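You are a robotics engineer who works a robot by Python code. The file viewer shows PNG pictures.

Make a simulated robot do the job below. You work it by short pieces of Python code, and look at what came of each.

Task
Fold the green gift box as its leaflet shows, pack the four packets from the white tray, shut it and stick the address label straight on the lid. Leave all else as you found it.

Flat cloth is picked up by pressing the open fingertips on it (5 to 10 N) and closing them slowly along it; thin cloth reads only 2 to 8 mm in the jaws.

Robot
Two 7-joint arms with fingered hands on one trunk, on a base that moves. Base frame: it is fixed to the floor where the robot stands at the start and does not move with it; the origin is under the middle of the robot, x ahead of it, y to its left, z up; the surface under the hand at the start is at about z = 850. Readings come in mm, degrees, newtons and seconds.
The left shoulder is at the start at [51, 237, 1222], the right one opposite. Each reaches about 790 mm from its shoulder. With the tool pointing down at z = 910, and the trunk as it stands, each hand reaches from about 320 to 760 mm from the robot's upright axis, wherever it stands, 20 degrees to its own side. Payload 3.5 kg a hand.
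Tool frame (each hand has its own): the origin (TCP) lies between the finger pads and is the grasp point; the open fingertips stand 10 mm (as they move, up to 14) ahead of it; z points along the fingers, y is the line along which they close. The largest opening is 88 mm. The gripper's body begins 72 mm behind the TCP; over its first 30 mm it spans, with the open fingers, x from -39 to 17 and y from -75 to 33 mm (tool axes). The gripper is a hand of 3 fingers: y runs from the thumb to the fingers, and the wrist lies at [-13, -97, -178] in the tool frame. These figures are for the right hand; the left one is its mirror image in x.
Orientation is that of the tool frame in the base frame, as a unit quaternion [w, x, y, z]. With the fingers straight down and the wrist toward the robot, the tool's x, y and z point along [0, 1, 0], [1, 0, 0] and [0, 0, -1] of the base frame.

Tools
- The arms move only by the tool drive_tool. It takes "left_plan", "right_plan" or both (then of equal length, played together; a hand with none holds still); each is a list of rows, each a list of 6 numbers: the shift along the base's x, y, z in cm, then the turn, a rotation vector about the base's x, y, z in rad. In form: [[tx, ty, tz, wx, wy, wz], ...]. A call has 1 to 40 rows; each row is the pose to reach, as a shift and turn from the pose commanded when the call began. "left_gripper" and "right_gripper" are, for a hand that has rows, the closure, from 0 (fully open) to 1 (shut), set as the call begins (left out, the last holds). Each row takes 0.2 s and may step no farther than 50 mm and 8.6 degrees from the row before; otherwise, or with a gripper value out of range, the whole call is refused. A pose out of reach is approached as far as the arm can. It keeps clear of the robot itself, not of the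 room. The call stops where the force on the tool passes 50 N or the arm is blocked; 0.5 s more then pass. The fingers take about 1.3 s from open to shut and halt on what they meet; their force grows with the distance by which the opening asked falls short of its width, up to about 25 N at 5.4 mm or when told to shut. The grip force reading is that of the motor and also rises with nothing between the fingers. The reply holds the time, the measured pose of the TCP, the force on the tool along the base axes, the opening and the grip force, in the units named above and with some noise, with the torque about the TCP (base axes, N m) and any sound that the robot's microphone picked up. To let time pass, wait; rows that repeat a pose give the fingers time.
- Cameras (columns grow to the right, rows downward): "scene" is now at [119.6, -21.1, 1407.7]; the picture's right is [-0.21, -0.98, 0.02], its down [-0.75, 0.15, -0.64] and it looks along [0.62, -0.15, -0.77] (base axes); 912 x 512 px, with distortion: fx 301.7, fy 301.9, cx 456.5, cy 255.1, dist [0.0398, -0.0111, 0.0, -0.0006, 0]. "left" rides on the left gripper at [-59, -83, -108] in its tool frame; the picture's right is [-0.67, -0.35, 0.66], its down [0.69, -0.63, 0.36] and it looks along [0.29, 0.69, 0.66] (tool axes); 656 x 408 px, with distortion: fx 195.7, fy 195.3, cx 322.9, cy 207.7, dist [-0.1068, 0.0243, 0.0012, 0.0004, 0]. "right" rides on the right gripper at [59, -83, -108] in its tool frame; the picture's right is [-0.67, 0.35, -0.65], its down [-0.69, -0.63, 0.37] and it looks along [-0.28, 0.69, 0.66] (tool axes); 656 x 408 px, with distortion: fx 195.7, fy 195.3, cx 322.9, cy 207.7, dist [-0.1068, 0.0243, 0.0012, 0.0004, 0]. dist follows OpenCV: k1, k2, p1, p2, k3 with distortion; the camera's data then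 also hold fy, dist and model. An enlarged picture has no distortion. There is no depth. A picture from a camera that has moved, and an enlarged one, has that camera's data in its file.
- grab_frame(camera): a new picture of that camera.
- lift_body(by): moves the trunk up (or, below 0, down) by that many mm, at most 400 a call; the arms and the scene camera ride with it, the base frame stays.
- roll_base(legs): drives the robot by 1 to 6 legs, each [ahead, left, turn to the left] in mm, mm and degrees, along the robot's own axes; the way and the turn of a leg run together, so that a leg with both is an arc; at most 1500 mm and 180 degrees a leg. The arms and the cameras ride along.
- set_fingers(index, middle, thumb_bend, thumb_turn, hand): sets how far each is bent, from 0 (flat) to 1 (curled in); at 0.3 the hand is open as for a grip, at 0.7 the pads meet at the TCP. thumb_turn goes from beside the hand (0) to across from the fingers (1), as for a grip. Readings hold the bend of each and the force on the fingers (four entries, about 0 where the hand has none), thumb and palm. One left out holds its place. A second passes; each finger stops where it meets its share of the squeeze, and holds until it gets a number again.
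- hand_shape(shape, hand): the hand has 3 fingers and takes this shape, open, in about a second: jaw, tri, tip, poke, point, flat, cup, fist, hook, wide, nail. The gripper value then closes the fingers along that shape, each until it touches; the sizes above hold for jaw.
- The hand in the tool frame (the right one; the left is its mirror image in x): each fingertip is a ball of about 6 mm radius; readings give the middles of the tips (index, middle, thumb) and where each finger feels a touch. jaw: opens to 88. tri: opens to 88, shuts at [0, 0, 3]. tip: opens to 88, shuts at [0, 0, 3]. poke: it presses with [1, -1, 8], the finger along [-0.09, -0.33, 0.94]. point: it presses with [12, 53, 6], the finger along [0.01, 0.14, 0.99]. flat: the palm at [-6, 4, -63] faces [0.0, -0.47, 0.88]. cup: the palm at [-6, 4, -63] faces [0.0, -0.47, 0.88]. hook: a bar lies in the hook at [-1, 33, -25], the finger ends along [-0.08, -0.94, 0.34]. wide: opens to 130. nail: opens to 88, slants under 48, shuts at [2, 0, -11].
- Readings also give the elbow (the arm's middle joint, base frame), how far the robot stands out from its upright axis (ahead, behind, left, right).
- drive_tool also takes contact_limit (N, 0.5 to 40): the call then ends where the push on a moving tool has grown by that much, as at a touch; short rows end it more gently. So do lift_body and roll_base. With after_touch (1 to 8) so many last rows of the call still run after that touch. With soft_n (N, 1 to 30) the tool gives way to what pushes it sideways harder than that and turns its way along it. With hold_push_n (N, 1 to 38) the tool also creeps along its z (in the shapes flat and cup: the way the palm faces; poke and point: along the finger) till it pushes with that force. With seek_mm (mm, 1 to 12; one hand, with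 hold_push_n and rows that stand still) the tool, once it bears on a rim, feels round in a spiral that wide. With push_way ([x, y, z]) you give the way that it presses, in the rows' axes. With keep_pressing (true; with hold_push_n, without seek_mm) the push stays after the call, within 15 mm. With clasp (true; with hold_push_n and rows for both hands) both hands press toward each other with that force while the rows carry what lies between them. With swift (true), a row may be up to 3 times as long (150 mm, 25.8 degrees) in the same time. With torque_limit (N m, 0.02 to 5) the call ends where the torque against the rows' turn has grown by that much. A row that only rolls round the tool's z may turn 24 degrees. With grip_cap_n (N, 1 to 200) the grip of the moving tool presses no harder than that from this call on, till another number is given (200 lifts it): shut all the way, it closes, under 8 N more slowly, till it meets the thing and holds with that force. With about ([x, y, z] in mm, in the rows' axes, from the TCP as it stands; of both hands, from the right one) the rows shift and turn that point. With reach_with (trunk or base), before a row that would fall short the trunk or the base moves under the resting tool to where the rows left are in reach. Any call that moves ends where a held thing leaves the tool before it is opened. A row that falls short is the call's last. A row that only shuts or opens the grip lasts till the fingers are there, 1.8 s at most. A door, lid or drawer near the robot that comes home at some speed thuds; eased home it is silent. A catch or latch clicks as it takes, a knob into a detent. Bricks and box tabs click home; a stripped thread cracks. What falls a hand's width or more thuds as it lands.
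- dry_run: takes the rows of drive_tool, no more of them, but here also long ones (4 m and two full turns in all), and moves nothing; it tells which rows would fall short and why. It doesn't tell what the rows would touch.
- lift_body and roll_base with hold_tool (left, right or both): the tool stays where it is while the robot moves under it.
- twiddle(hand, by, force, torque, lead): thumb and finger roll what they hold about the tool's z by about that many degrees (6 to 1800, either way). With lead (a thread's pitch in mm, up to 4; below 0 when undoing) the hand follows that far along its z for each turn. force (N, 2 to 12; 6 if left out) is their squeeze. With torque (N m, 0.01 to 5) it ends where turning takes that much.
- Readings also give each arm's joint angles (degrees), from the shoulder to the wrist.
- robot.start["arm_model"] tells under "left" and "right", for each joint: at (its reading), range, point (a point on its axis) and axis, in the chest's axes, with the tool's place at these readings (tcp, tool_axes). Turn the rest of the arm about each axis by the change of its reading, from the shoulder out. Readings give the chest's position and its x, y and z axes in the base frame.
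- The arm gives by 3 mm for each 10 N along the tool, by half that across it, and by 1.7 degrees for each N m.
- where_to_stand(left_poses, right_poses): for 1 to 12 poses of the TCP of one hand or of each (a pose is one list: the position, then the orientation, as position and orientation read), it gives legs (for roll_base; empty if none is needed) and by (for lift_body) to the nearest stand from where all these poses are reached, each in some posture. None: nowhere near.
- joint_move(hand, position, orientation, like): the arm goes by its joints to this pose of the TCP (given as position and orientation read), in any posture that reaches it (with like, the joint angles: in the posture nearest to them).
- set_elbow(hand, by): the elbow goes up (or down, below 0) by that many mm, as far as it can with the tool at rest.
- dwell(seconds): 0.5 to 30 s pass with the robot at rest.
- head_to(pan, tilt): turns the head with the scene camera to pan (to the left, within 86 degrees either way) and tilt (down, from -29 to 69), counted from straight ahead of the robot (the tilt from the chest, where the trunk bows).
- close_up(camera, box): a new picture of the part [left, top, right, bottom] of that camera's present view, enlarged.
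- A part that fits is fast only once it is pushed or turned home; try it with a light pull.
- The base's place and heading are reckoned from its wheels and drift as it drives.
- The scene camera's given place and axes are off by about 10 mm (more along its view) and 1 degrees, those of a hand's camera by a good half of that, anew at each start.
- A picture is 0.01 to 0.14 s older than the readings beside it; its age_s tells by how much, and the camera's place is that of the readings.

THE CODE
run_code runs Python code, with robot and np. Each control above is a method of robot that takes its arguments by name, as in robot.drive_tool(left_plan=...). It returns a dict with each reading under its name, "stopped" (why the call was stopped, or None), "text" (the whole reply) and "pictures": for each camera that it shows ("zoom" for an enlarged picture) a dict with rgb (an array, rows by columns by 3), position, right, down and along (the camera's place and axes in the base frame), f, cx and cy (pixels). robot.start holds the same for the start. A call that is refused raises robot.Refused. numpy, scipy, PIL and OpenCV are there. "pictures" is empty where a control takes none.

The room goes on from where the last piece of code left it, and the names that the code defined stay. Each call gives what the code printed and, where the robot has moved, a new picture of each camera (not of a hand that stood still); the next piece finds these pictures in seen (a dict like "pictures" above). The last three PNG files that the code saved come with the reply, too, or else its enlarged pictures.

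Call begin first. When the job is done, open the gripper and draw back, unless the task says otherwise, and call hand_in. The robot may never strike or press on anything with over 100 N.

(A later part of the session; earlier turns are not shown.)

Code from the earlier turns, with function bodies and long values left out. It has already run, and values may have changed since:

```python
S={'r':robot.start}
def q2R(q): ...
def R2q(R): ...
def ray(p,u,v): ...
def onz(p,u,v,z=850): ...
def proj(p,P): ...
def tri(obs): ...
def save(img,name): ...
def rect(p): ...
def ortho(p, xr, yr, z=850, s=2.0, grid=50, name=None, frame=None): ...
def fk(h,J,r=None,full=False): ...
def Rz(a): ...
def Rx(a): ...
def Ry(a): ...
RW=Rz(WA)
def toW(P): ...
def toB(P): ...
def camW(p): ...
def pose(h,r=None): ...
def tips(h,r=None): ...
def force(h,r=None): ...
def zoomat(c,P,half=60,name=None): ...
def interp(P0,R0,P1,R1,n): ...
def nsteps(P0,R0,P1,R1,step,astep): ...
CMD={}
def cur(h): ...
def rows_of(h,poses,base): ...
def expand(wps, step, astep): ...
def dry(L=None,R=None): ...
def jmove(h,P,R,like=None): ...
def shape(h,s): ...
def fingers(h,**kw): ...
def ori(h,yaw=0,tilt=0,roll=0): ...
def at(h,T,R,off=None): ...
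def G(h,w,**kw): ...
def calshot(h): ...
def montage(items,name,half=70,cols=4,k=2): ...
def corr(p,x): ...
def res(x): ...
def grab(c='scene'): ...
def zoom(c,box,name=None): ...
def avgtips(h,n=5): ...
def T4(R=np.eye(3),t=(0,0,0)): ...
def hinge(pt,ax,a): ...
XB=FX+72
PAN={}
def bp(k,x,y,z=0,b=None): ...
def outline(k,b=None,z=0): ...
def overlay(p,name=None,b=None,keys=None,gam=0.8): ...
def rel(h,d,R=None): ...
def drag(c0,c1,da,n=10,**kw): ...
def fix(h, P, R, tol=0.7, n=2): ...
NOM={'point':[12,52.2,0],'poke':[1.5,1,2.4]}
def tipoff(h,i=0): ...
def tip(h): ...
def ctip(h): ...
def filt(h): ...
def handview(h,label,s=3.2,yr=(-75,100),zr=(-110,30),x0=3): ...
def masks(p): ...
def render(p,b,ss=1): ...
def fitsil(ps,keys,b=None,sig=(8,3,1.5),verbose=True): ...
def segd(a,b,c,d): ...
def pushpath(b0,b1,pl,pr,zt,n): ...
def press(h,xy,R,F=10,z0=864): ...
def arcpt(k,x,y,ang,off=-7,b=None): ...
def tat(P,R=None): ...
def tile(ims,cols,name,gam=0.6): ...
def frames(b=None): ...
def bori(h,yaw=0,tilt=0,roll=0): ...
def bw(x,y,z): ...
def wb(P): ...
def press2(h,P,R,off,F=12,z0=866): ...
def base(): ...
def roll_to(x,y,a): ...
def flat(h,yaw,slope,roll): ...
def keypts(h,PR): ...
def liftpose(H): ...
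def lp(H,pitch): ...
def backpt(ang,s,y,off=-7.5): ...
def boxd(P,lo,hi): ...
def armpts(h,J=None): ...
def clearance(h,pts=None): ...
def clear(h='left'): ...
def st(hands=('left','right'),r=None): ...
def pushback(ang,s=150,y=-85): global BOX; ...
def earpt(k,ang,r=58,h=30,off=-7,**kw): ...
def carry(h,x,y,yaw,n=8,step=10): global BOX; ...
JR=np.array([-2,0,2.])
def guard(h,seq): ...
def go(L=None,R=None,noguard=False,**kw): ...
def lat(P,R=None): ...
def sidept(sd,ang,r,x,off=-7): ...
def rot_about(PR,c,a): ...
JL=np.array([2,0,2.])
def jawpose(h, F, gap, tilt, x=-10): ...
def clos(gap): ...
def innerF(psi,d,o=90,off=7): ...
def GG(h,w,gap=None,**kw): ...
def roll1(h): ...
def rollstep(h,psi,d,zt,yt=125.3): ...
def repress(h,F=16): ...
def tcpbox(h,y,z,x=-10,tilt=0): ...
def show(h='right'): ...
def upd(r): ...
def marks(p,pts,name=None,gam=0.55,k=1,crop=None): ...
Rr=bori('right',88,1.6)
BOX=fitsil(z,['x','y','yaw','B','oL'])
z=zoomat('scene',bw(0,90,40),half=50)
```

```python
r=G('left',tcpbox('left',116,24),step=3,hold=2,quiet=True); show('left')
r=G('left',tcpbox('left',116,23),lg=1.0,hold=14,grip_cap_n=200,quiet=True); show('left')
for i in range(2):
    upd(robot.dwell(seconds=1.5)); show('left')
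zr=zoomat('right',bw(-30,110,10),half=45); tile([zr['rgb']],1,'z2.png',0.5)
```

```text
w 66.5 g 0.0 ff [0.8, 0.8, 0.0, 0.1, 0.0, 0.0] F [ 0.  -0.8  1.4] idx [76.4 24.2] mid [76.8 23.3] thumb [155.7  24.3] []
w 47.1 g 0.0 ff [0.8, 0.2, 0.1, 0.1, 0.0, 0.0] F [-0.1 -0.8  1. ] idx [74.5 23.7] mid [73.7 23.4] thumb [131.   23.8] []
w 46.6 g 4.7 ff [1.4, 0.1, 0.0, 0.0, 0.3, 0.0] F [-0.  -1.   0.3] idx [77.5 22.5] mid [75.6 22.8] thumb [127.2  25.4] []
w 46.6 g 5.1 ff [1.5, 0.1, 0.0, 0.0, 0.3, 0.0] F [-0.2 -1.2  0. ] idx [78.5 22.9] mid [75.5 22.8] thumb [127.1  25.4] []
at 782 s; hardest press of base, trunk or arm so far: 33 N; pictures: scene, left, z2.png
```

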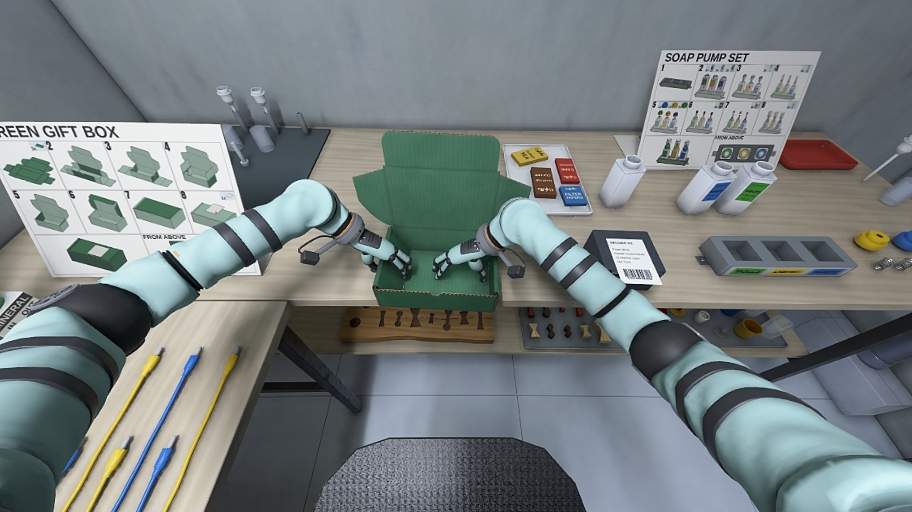

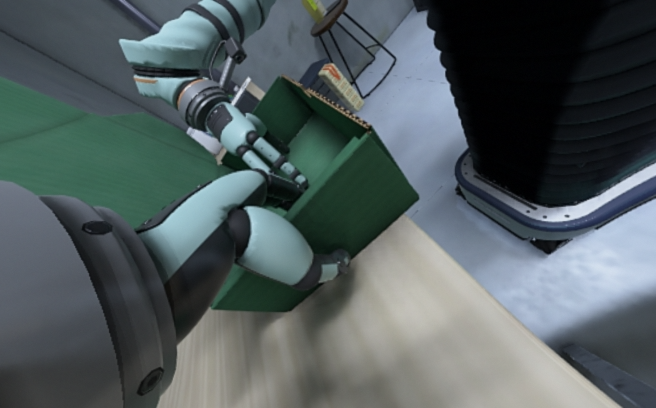

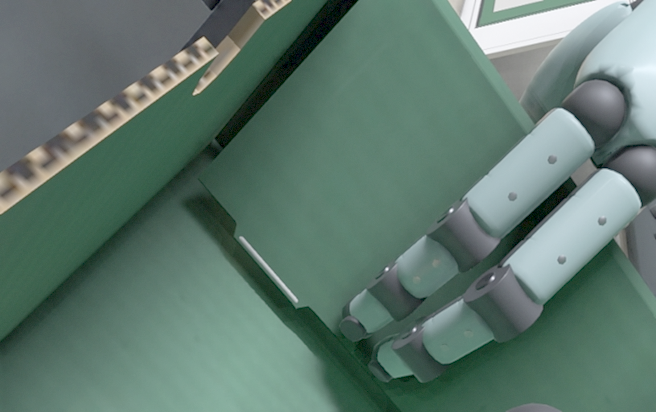

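```python
r=G('left',tcpbox('left',114,23),lg=1.0,hold=8,quiet=True); show('left')
for i in range(3):
    upd(robot.dwell(seconds=1.5)); show('left')
zr=zoomat('right',bw(-30,110,10),half=45); tile([zr['rgb']],1,'z2.png',0.5)
```

```text
w 27.6 g 21.1 ff [7.3, 1.9, 0.1, 0.0, 18.6, 0.1] F [0.  4.6 0.6] idx [89.9 22.8] mid [89.2 22.5] thumb [124.2  24.9] []
w 25.9 g 25.5 ff [9.2, 2.5, 0.0, 0.0, 23.5, 0.1] F [-0.1 10.4  1.1] idx [92.8 21.6] mid [92.3 23.6] thumb [124.7  24.6] []
w 25.9 g 24.6 ff [8.9, 2.2, 0.0, 0.0, 23.0, 0.0] F [-0.3 11.4  1. ] idx [92.8 21.6] mid [92.3 23.6] thumb [124.7  24.6] []
w 25.5 g 24.9 ff [8.9, 1.9, 0.1, 0.0, 22.8, 0.0] F [-0.4 11.5  0.7] idx [92.9 21.6] mid [92.4 23.6] thumb [124.8  24.6] []
at 792 s; hardest press of base, trunk or arm so far: 33 N; pictures: scene, left, z2.png
```

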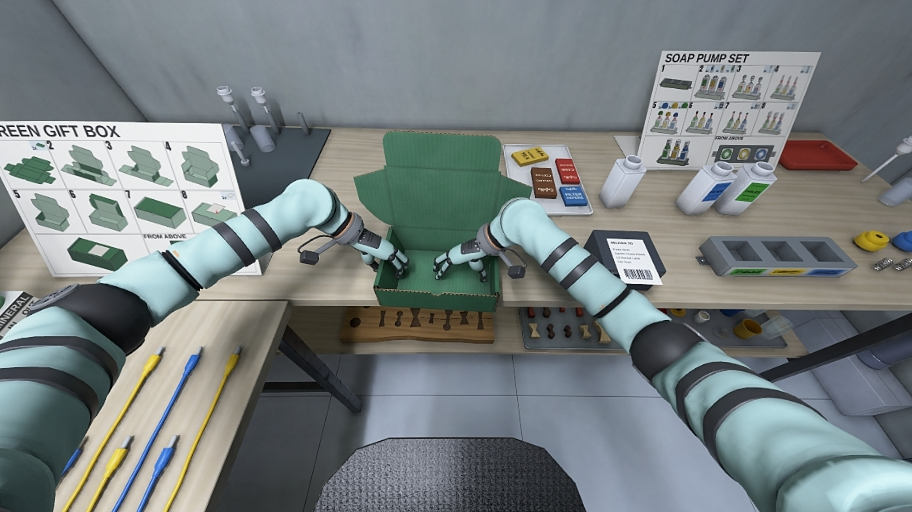

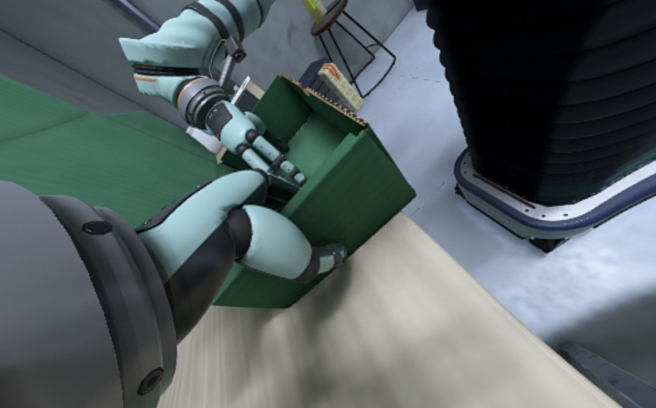

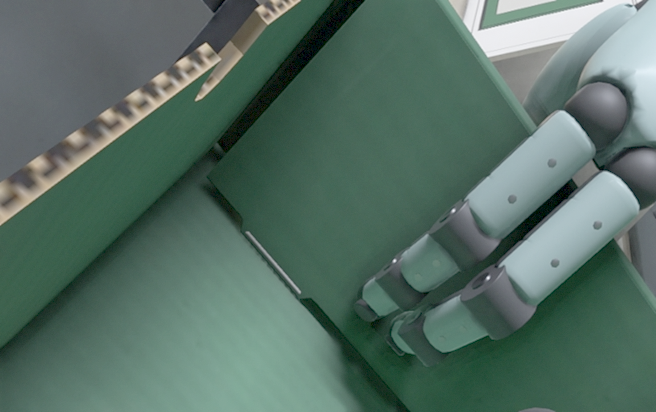

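```python
for y in (116,118,120,122,124):
    r=G('left',tcpbox('left',y,23),step=1,hold=4,quiet=True); show('left')
    if r['left_grip_width']<14.5 and abs((np.array(r['left_mean force'])@RW)[1])<2: break
zr=zoomat('right',bw(-30,110,10),half=45); tile([zr['rgb']],1,'z2.png',0.5)
```

```text
w 24.4 g 25.2 ff [9.2, 2.4, 0.0, 0.1, 22.0, 0.0] F [ 1.3 10.3  0.8] idx [94.2 22.8] mid [93.1 22.5] thumb [123.6  24.6] []
w 23.6 g 25.7 ff [9.5, 2.6, 0.0, 0.0, 20.3, 0.1] F [1.3 8.1 0.1] idx [96.3 22.6] mid [95.3 22.4] thumb [123.6  24.7] []
w 23.7 g 25.1 ff [11.2, 2.8, 0.0, 0.1, 18.6, 0.1] F [-0.2  5.  -0.1] idx [98.4 22.7] mid [97.3 22.5] thumb [126.1  24.9] []
w 18.0 g 25.2 ff [9.4, 3.2, 0.0, 0.0, 20.4, 0.0] F [0.8 7.6 0.1] idx [103.   22.7] mid [102.4  23.2] thumb [124.3  25. ] []
w 16.9 g 25.6 ff [9.1, 2.8, 0.0, 0.1, 18.2, 0.1] F [ 1.1  6.7 -0.1] idx [106.   21.4] mid [105.7  21.9] thumb [124.7  24.2] []
at 801 s; hardest press of base, trunk or arm so far: 33 N; pictures: scene, left, z2.png
```

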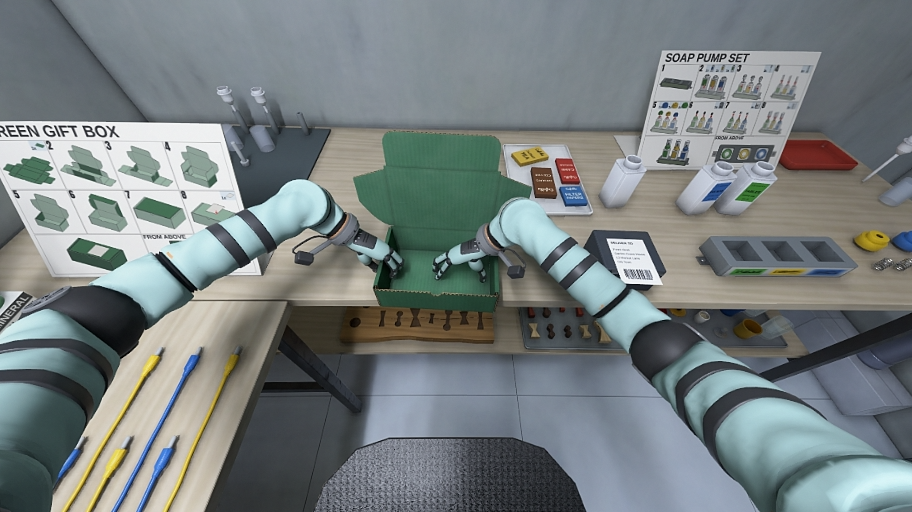

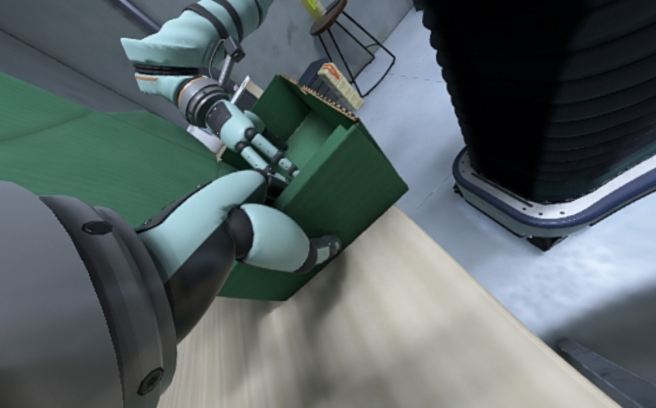

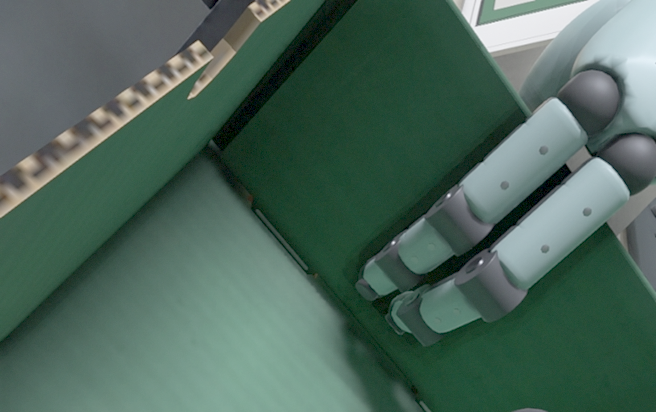

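```python
for y in (125.5,127):
    r=G('left',tcpbox('left',y,23),step=1,hold=4,quiet=True); show('left')
r=GG('left',tcpbox('left',122,23),gap=70,hold=8,quiet=True); show('left')
G('left',rel('left',(0,0,75)),step=12,quiet=True)
G('left',(bw(-30,220,180),bori('left',75,5)))
zr=zoomat('right',bw(-10,110,10),half=50); tile([zr['rgb']],1,'z2.png',0.5)
BOX.update(oL=90,sL=90,iL=90)
z=zoomat('scene',bw(0,0,60),half=100); BOX=fitsil(z,['x','y','yaw','B'])
z=zoomat('scene',bw(0,100,30),half=43)
pts=[bw(x,y,2) for x in (-24,0,24,55,76) for y in (109,100,90)]+[bw(x,y,75.5) for x in (-74,0,74) for y in (110.5,119)]
marks(z,pts,'z.png',k=2,crop=(260,0,560,514));
```

```text
w 13.6 g 25.5 ff [11.0, 4.0, 0.0, 0.0, 21.6, 0.1] F [1.7 7.  0. ] idx [108.9  20.1] mid [109.1  22.3] thumb [125.3  23.8] []
w 13.5 g 25.1 ff [11.6, 4.9, 0.0, 0.0, 20.1, 0.0] F [ 0.8  3.2 -0. ] idx [108.5  20.4] mid [107.4  21.6] thumb [124.9  24.5] []
  >> heard: click, click
w 60.7 g 0.0 ff [0.1, 0.0, 0.0, 0.0, 0.0, 0.1] F [-0.2  1.5  0.3] idx [85.5 22.9] mid [85.  22.6] thumb [158.3  22.3] ['heard: click, click']
L P [ 393.8  206.4 1029.4] F [-0.4  1.   0.5] ff [0.0, 0.0, 0.0, 0.1, 0.0] J [51, 71, -41, 97, 135, -77, -29] el [126, 450, 1178] leaflet 191
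{'x': 413.1, 'y': -12.6, 'yaw': -2.7, 'B': 89.3}
at 815 s; hardest press of base, trunk or arm so far: 33 N; pictures: scene, left, z2.png, z.png
```

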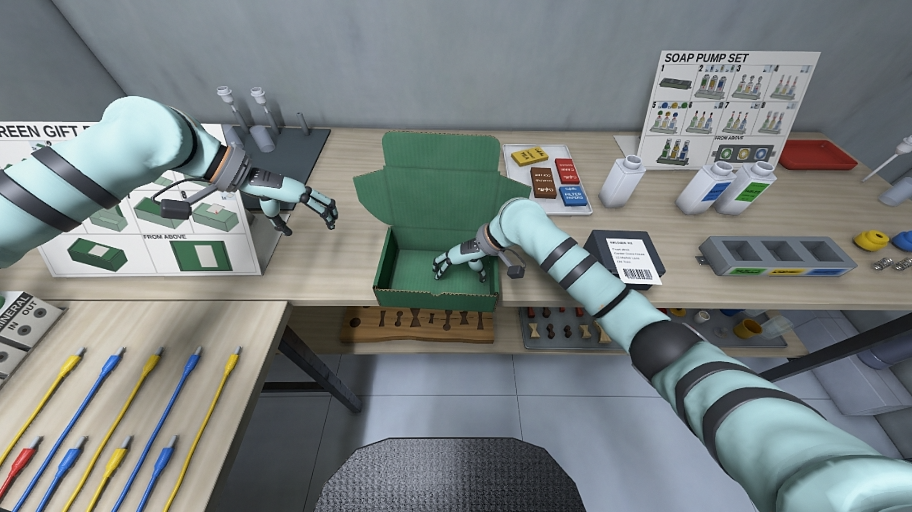

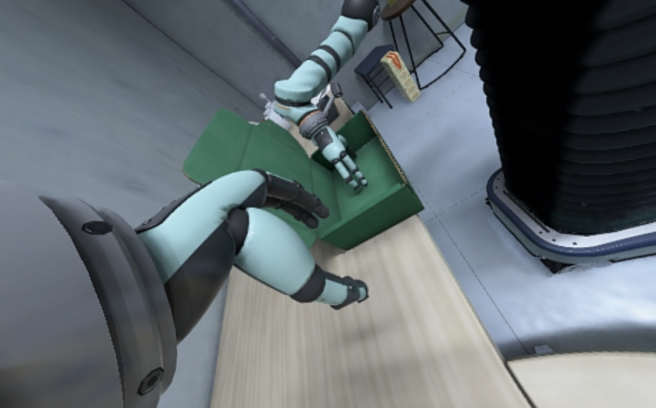

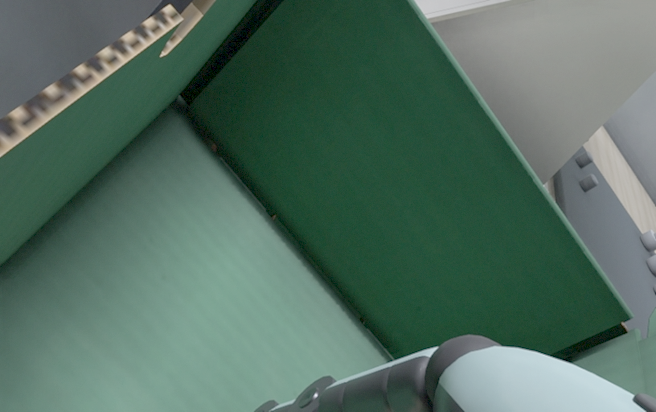

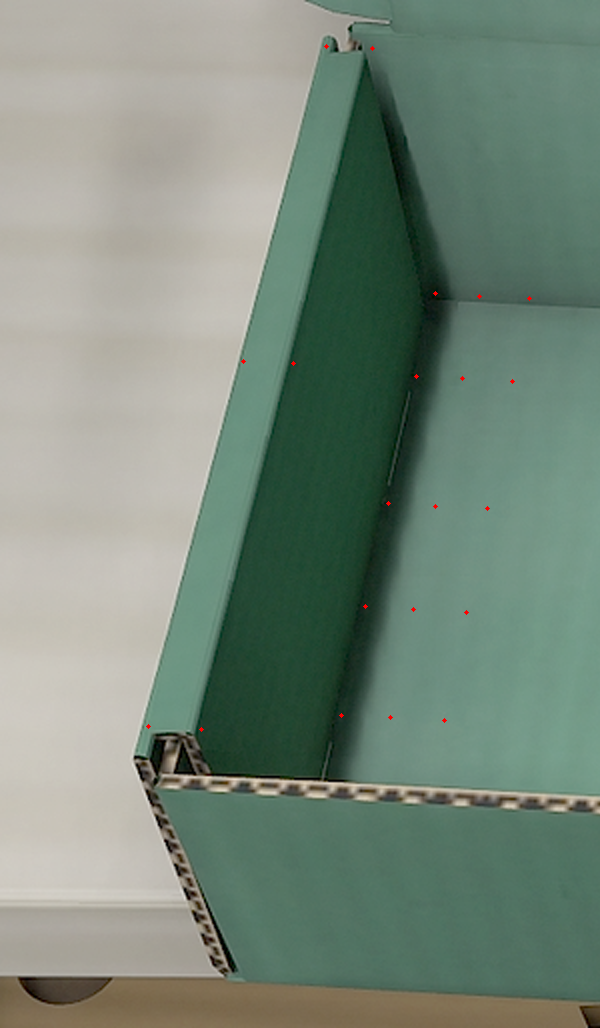

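```python
shape('left','point')
z=zoomat('scene',bw(40,0,120),half=115); BOX=fitsil(z,['B','lid','tuck','wL','wR'])
def wingpt(k,ang,r=52,s=64,off=-7,**kw):
    bb=dict(BOX); bb[k]=ang; bb.update(kw); sy=1 if k[1]=='L' else -1
    return bp(k,XB+s,sy*(107.5+r),off,bb)
def wori(h,lean,yaw=92,tilt=0): return Rz(BOX['yaw'])@Ry(lean)@ori(h,yaw,tilt)
Rl=wori('left',12)
w=[at('left',bw(30,200,200),wori('left',4,85)),at('left',bw(105,196,200),Rl),at('left',wingpt('wL',-14,60)+[0,0,15],Rl),at('left',wingpt('wL',-8,53),Rl)]
print([keypts('left',q)['wrist'] for q in w]); dry(L=w);
```

```text
left point [[-11.5, 54.9, 0.2], [9.2, -6.5, -46.0], [-15.1, 29.1, -24.0]] [0.27, 0.98, 1.0, 0.63]
{'B': 88.2, 'lid': -2.6, 'tuck': -1.5, 'wL': 0.9, 'wR': -0.1}
[[484, 335, 1227], [601, 323, 1218], [600, 291, 1168], [593, 286, 1153]]
left hand would fall short: row 2, 3, 4 (row 2: the arm is stretched; short by 37.0 mm and 5.0 degrees; the last pose is in reach with the trunk moved by -150.0 mm; with reach_with the robot looks for a place from which the rows are in reach)
left fingertips at the last pose, as now bent (base frame): [[731.0, 253.0, 986.0], [778.0, 299.0, 1028.0], [742.0, 278.0, 1008.0]]
at 821 s; hardest press of base, trunk or arm so far: 33 N; pictures: scene, left, 779_zoom.png
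```

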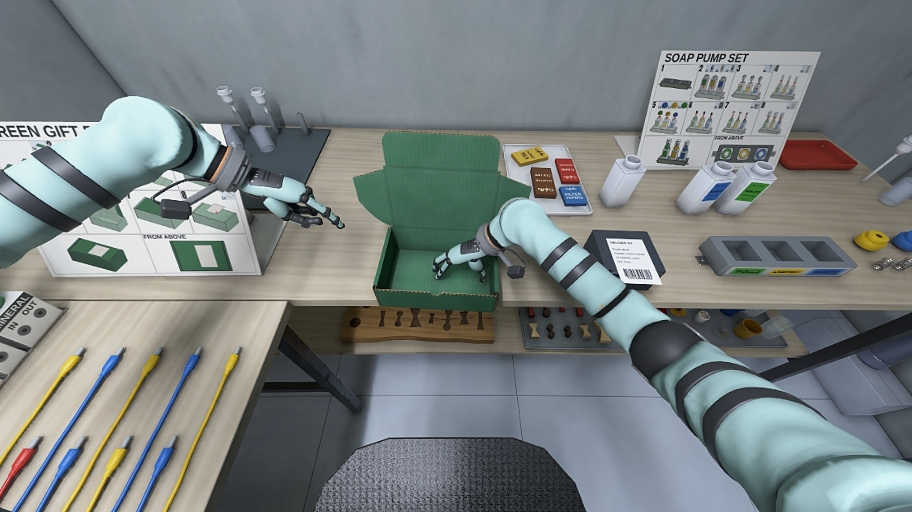

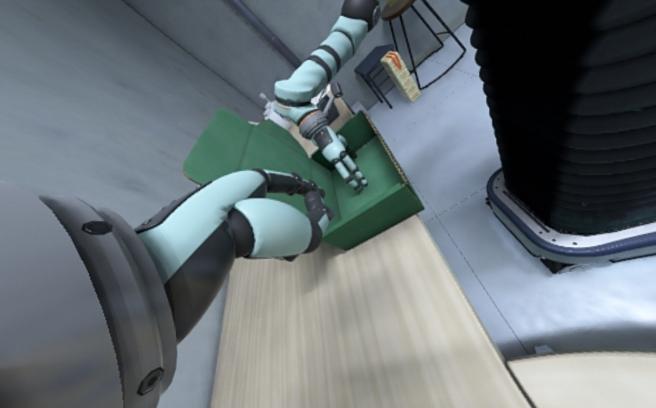

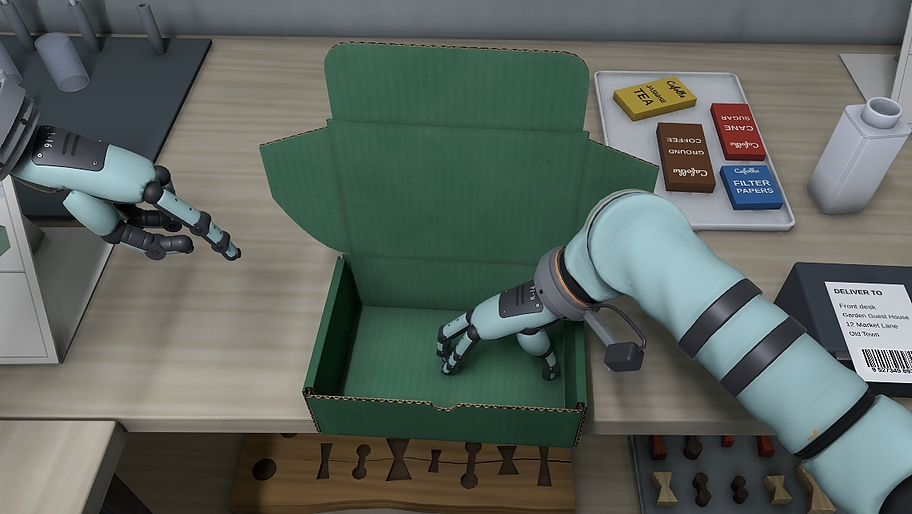

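```python
st()
print(BOX)
p=grab('scene'); overlay(p,'ov.png')
```

```text
L P [ 393.6  206.3 1029.6] F [ 0.5 -0.4  0.3] ff [0.0, 0.0, 0.1, 0.1, 0.0] J [51, 71, -41, 97, 135, -77, -29] el [127, 448, 1181] leaflet 191
R P [409.1 -56.6 860.9] F [ 0.6 -2.7 21.2] ff [0.0, 10.1, 0.1, 11.6, 0.0] J [44, 19, -35, 78, 91, -85, -22] el [186, -332, 1013] disp 120
{'x': 413.11197352526364, 'y': -12.636001129817325, 'yaw': -2.70511280531736, 'F': 85, 'B': 88.18038581550496, 'lid': -2.6338005971474696, 'tuck': -1.5223696253768824, 'eFL': 90, 'eBL': 90, 'oL': 90, 'sL': 90, 'iL': 90, 'wL': 0.8686133340869188, 'eFR': 90, 'eBR': 90, 'oR': 90, 'sR': 90, 'iR': 90, 'wR': -0.14471936263548554, 'pitch': 0, 'dz': 0}
at 823 s; hardest press of base, trunk or arm so far: 33 N; pictures: ov.png
```

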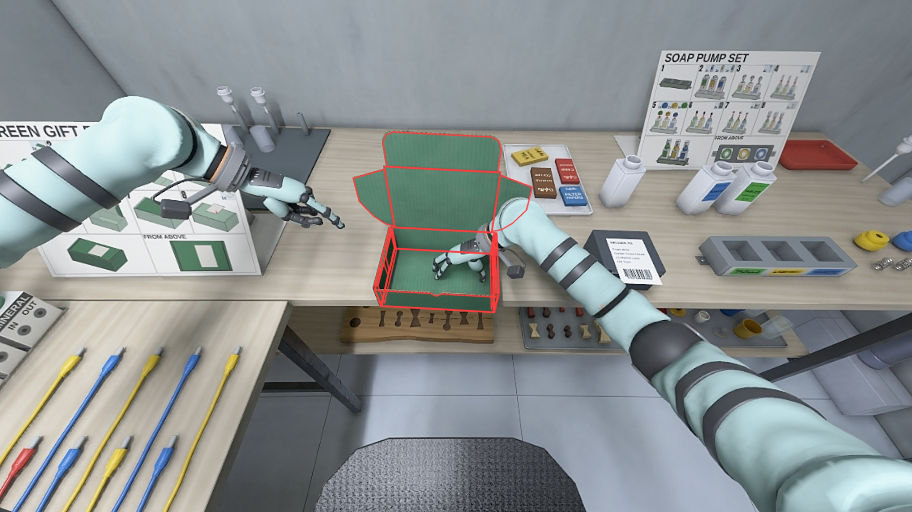

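```python
G('right',rel('right',(0,0,14)),quiet=True)
r=upd(robot.roll_base(legs=[[45,0,0]],hold_tool='right')); CMD.clear(); print(r['stopped'],base()); st()
r=upd(robot.roll_base(legs=[[0,0,-8]],hold_tool='right')); CMD.clear(); print(r['stopped'],base()); st()
print(PAN['wL'])
h='left'
for lean,yaw in ((12,92),(8,80),(5,70)):
    R=wori(h,lean,yaw)
    print(lean,yaw)
    for a in (-12,0,45,90,122):
        PR=at(h,wingpt('wL',a),R,NOM['point']*np.array([-1,1,1]) if False else None)
        print(a,np.round(wingpt('wL',a)),keypts(h,PR))
print(NOM, tipoff('left'))
```

```text
None (np.float64(-31.577710242535506), np.float64(-42.10769782163908), 0.3000000000000007)
L P [ 438.9  208.5 1029.1] F [-0.1 -0.1  0.3] ff [0.0, 0.0, 0.0, 0.0, 0.0] J [51, 72, -41, 98, 135, -77, -28] el [171, 451, 1181] leaflet 156
R P [407.9 -55.5 865.3] F [-0.8 -0.1  0.9] ff [0.1, 0.0, 0.0, 0.0, 0.0] J [39, 23, -38, 92, 88, -86, -13] el [207, -359, 998] disp 102
None (np.float64(-35.54865764000908), np.float64(-39.6517709565843), -7.800000000000001)
L P [ 470.4  139.1 1028.7] F [ 0.1  0.7 -0.4] ff [0.0, 0.0, 0.0, 0.1, 0.0] J [51, 72, -41, 98, 135, -77, -28] el [239, 418, 1179] leaflet 155
R P [407.9 -54.9 865.4] F [-0.1  0.4 -0.1] ff [0.1, 0.1, 0.0, 0.0, 0.1] J [45, 15, -41, 82, 90, -86, -18] el [190, -341, 1009] disp 114
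('lid', (0, 107.5), (1, 0, 0), [(152.5, 107.5), (159.5, 128), (179.5, 149), (216.5, 171), (271.5, 171), (294.0, 107.5)])
12 92
-12 [523. 139. 985.] {'wrist': [596, 284, 1153], 'flange': [579, 243, 1089], 'cam': [510, 277, 1100]}
0 [512. 142. 986.] {'wrist': [586, 287, 1154], 'flange': [569, 246, 1090], 'cam': [500, 280, 1101]}
45 [473. 134. 989.] {'wrist': [547, 279, 1157], 'flange': [529, 238, 1093], 'cam': [461, 271, 1104]}
90 [451. 100. 991.] {'wrist': [525, 245, 1159], 'flange': [508, 204, 1094], 'cam': [439, 238, 1105]}
122 [454.  71. 990.] {'wrist': [528, 216, 1158], 'flange': [511, 175, 1094], 'cam': [442, 209, 1105]}
8 80
-12 [523. 139. 985.] {'wrist': [553, 289, 1162], 'flange': [549, 248, 1095], 'cam': [475, 267, 1102]}
0 [512. 142. 986.] {'wrist': [543, 292, 1163], 'flange': [539, 251, 1096], 'cam': [464, 270, 1103]}
45 [473. 134. 989.] {'wrist': [504, 284, 1166], 'flange': [500, 243, 1099], 'cam': [425, 261, 1106]}
90 [451. 100. 991.] {'wrist': [482, 250, 1167], 'flange': [478, 209, 1101], 'cam': [403, 228, 1107]}
122 [454.  71. 990.] {'wrist': [485, 221, 1167], 'flange': [481, 180, 1101], 'cam': [406, 199, 1107]}
5 70
-12 [523. 139. 985.] {'wrist': [518, 288, 1165], 'flange': [525, 249, 1098], 'cam': [447, 254, 1101]}
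0 [512. 142. 986.] {'wrist': [507, 292, 1166], 'flange': [514, 252, 1099], 'cam': [437, 257, 1102]}
45 [473. 134. 989.] {'wrist': [468, 283, 1169], 'flange': [475, 243, 1102], 'cam': [398, 249, 1105]}
90 [451. 100. 991.] {'wrist': [447, 249, 1171], 'flange': [453, 210, 1104], 'cam': [376, 215, 1106]}
122 [454.  71. 990.] {'wrist': [449, 221, 1170], 'flange': [456, 181, 1103], 'cam': [379, 186, 1106]}
{'point': [12, 52.2, 0], 'poke': [1.5, 1, 2.4]} [-12.   52.2   0. ]
at 829 s; hardest press of base, trunk or arm so far: 33 N; pictures: scene, right, left
```

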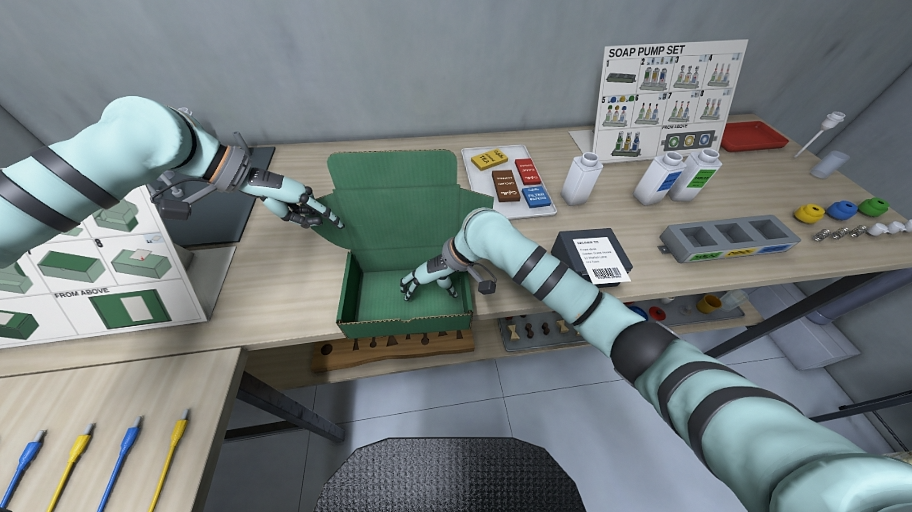

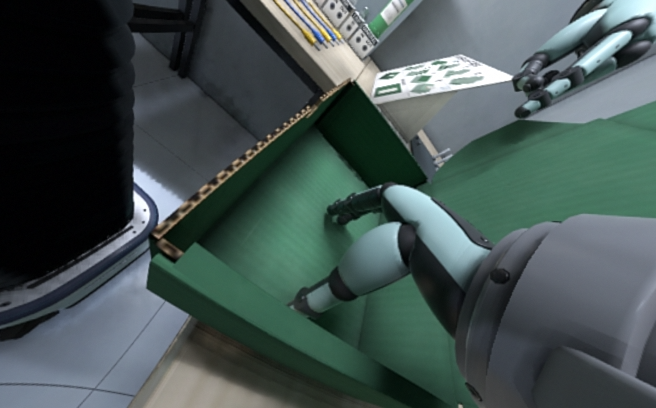

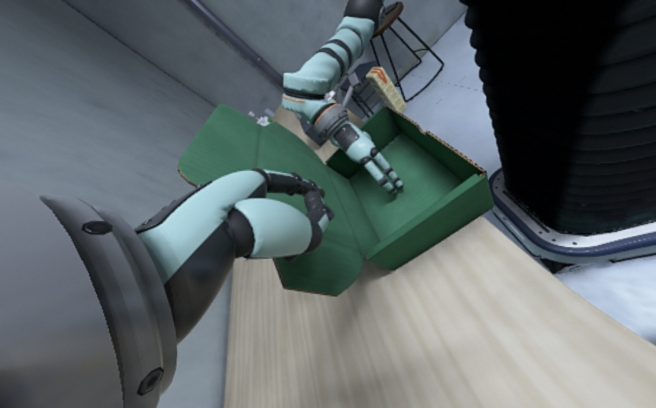

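```python
h='left'
G(h,rel(h,(-15,75,0)),quiet=True); st(h)
p=grab('scene'); BOX=fitsil(p,['x','y','yaw','lid','wL']); overlay(p,'ov.png')
for lean,yaw in ((12,92),(10,88),(8,85)):
    R=wori(h,lean,yaw)
    T0=wingpt('wL',-12); 
    w=[at(h,np.array([470,185,1000.]),R),at(h,np.array([T0[0],185,T0[2]]),R)]+[at(h,wingpt('wL',a),R) for a in (-12,0,45,90,122)]
    print(lean,yaw,[keypts(h,x)['wrist'] for x in w[:3]]); dry(L=w)
```

```text
L P [ 456.   210.9 1031.3] F [-0.8 -0.1 -0.1] ff [0.0, 0.0, 0.1, 0.0, 0.0] J [42, 80, -35, 96, 144, -81, -38] el [197, 449, 1197] leaflet 130
{'x': 415.2, 'y': -12.7, 'yaw': -2.3, 'lid': -2.5, 'wL': 0.6}
12 92 [[542, 330, 1168], [596, 330, 1153], [596, 285, 1153]]
every row is in reach
left fingertips at the last pose, as now bent (base frame): [[651.0, 202.0, 990.0], [697.0, 249.0, 1032.0], [661.0, 228.0, 1013.0]]
10 88 [[526, 333, 1172], [580, 333, 1157], [580, 288, 1157]]
every row is in reach
left fingertips at the last pose, as now bent (base frame): [[651.0, 203.0, 990.0], [692.0, 252.0, 1034.0], [659.0, 228.0, 1013.0]]
8 85 [[513, 334, 1175], [566, 334, 1160], [566, 289, 1160]]
every row is in reach
left fingertips at the last pose, as now bent (base frame): [[651.0, 203.0, 990.0], [688.0, 254.0, 1036.0], [657.0, 229.0, 1013.0]]
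at 831 s; hardest press of base, trunk or arm so far: 33 N; pictures: scene, left, ov.png
```

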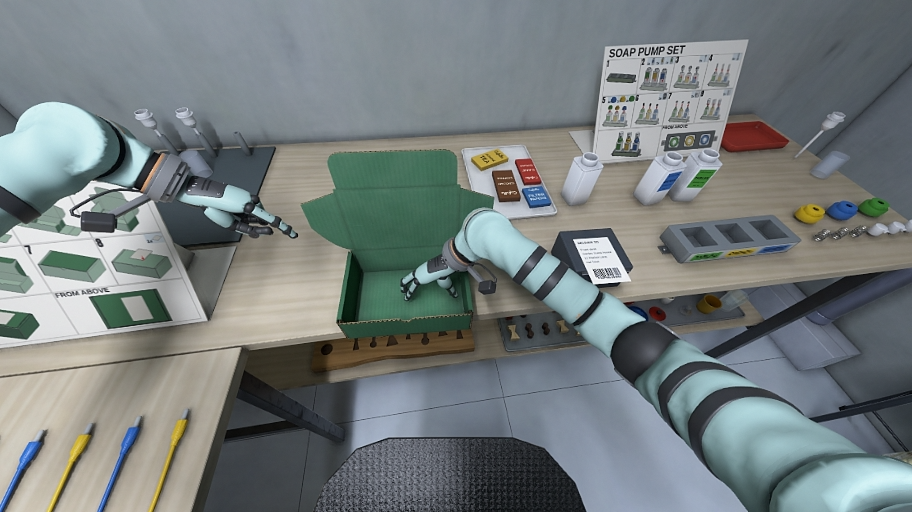

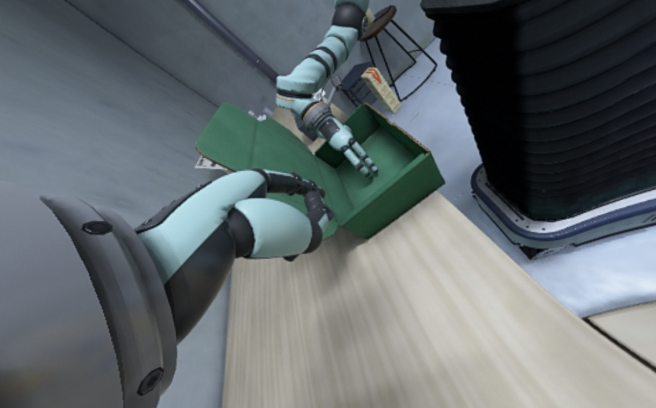

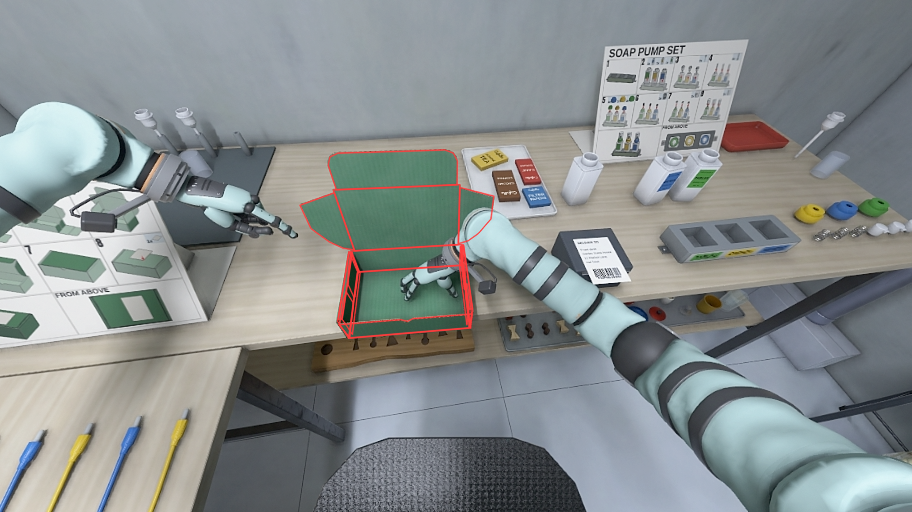

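```python
h='left'; R=wori(h,10,90)
T0=wingpt('wL',-12)
G(h,[at(h,np.array([455,155,1085.]),R)],quiet=True); st(h)
G(h,[at(h,np.array([T0[0]+3,T0[1]+2,1085.]),R)],quiet=True); st(h)
G(h,[at(h,T0,R)],step=15,quiet=True); st(h)
G('right',rel('right',(0,0,-5)),step=3,quiet=True); repress('right',18)
print(tips('left'),T0)
```

```text
L P [ 467.1  205.2 1083.5] F [-0.3  0.   0. ] ff [0.1, 0.1, 0.0, 0.1, 0.0] J [62, 74, -45, 83, 158, -107, -24] el [251, 412, 1220] leaflet 150
L P [ 538.8  191.7 1083.3] F [ 0.9 -0.1  0.6] ff [0.0, 0.1, 0.0, 0.0, 0.0] J [73, 60, -49, 57, 158, -118, -26] el [305, 348, 1218] leaflet 133
L P [536.2 194.5 980.9] F [ 0.1  0.7 -0.8] ff [0.0, 0.0, 0.1, 0.0, 0.1] J [62, 55, -46, 56, 147, -108, -37] el [297, 347, 1161] leaflet 62
R P [408.1 -55.2 860.2] F [ 0.2 -2.3 16.1] ff [0.1, 9.7, 0.0, 6.1, 0.0] J [45, 15, -41, 81, 89, -85, -20] el [188, -341, 1008] disp 113
[[ 522.3  140.1  983.6]
 [ 552.   198.  1028. ]
 [ 524.1  167.5 1006.6]] [523.6 140.  985.5]
at 841 s; hardest press of base, trunk or arm so far: 33 N; pictures: scene, right, left
```

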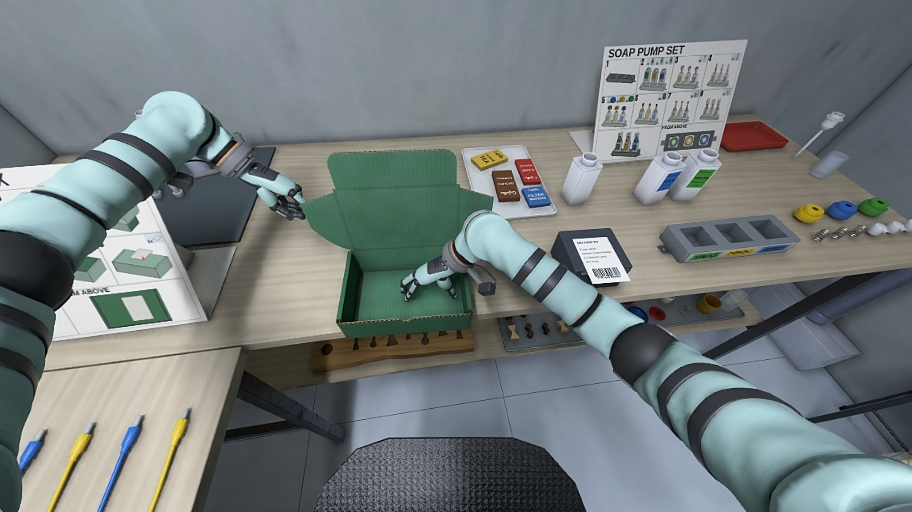

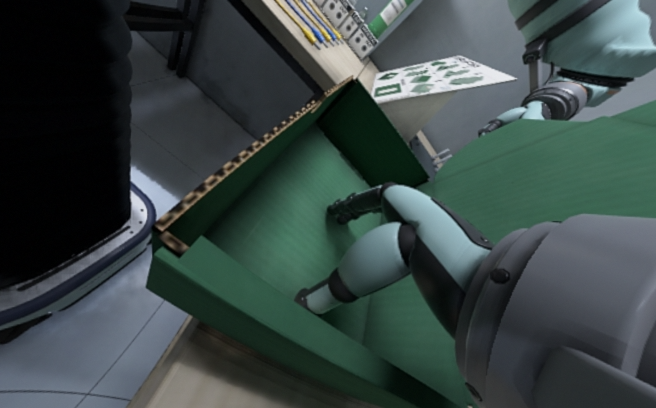

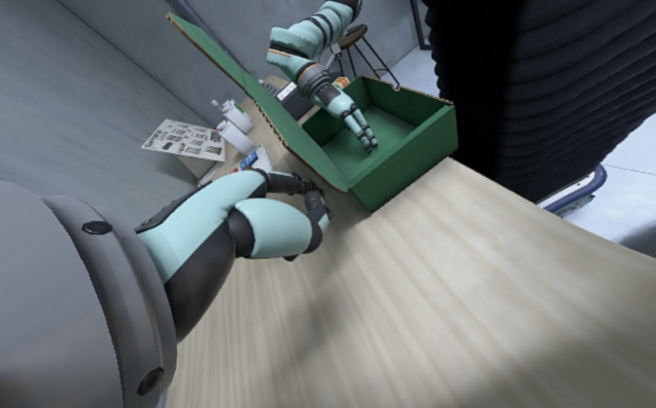

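```python
h='left'; R=wori(h,10,90)
for a0,a1 in ((-6,15),(20,45)):
    r=G(h,[at(h,wingpt('wL',a),R) for a in np.arange(a0,a1+1,5)],step=5,hold=2,quiet=True); st()
    print(np.round(np.array(r['left_mean force'])@RW,2))
p=grab('scene'); b=dict(BOX); b['wL']=40; b=fitsil(p,['lid','wL','B'],b); overlay(p,'ov.png',b)
```

```text
L P [514.6 195.8 985.1] F [ 1.1 -0.2 -0.2] ff [1.4, 0.0, 0.0, 0.0, 0.0] J [59, 60, -47, 66, 148, -104, -36] el [278, 367, 1169] leaflet 66
R P [408.2 -55.  860.2] F [-0.4 -2.4 16.3] ff [0.0, 10.1, 0.0, 6.1, 0.0] J [45, 14, -41, 81, 89, -84, -20] el [189, -340, 1008] disp 113
[ 1.1 -0.2 -0.2]
L P [488.9 185.9 986.3] F [ 2.8  1.7 -0. ] ff [2.8, 0.0, 0.1, 0.0, 0.1] J [56, 64, -46, 76, 146, -99, -33] el [269, 386, 1167] leaflet 83
R P [408.1 -54.8 860.2] F [-0.6 -2.4 16.5] ff [0.0, 10.2, 0.0, 6.0, 0.1] J [45, 15, -41, 81, 89, -84, -20] el [189, -340, 1009] disp 113
[ 2.8  1.7 -0. ]
{'lid': 0.8, 'wL': 17.2, 'B': 97.2}
at 845 s; hardest press of base, trunk or arm so far: 33 N; pictures: scene, right, left, ov.png
```

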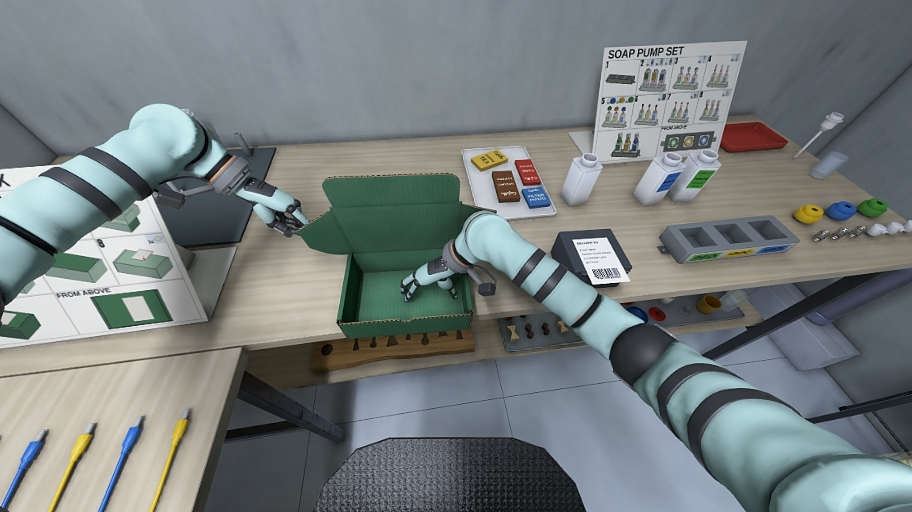

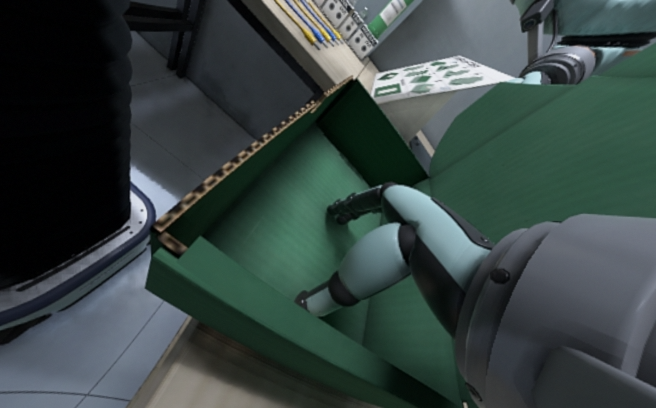

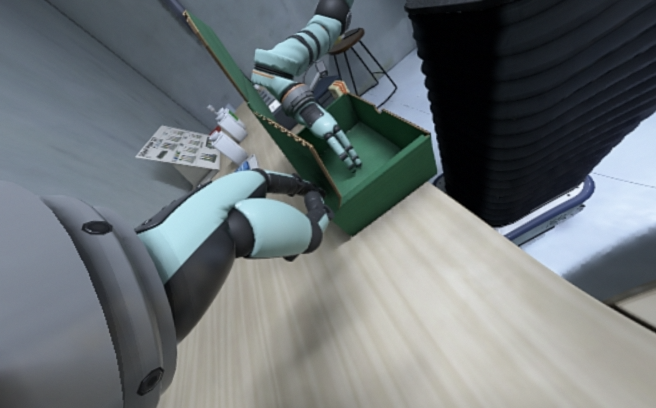

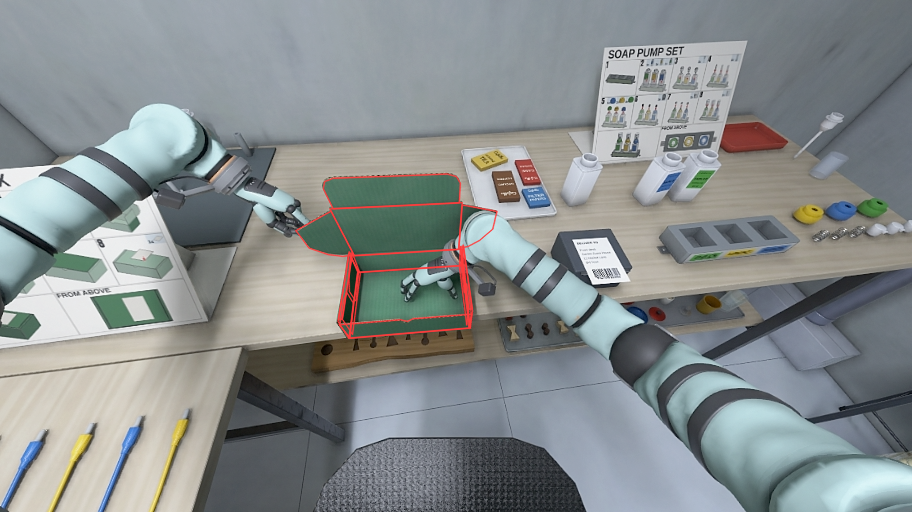

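```python
h='left'; R=wori(h,8,90)
print(np.round(tip('left')),np.round(wingpt('wL',17,B=97.2,lid=0.8)))
for a0,a1 in ((25,40),(45,60)):
    r=G(h,[at(h,wingpt('wL',a,B=97,lid=1),R) for a in np.arange(a0,a1+1,5)],step=5,hold=2,quiet=True); st()
    p=grab('scene'); b['wL']=a1-5; b=fitsil(p,['lid','wL','B'],b)
overlay(p,'ov.png',b);
```

```text
[475. 134. 988.] [473. 144. 985.]
L P [468.2 189.6 982.2] F [2.4 0.6 0. ] ff [2.0, 0.0, 0.0, 0.1, 0.1] J [51, 68, -44, 84, 144, -94, -34] el [248, 409, 1165] leaflet 94
R P [407.4 -56.1 859.9] F [-2.5 -2.7 16.3] ff [0.0, 9.8, 0.0, 6.9, 0.0] J [45, 14, -41, 81, 90, -85, -20] el [187, -337, 1008] disp 115
{'lid': 3.7, 'wL': 37.8, 'B': 96.3}
L P [453.1 178.6 979.4] F [1.5 1.5 0. ] ff [1.6, 0.1, 0.0, 0.0, 0.0] J [49, 68, -44, 88, 142, -92, -33] el [241, 411, 1163] leaflet 106
R P [407.4 -56.  860.6] F [-0.6 -2.3 16.6] ff [0.1, 8.9, 0.1, 7.5, 0.0] J [45, 14, -41, 81, 89, -85, -20] el [189, -341, 1010] disp 115
{'lid': 2.0, 'wL': 60.6, 'B': 96.6}
at 850 s; hardest press of base, trunk or arm so far: 33 N; pictures: scene, left, ov.png
```

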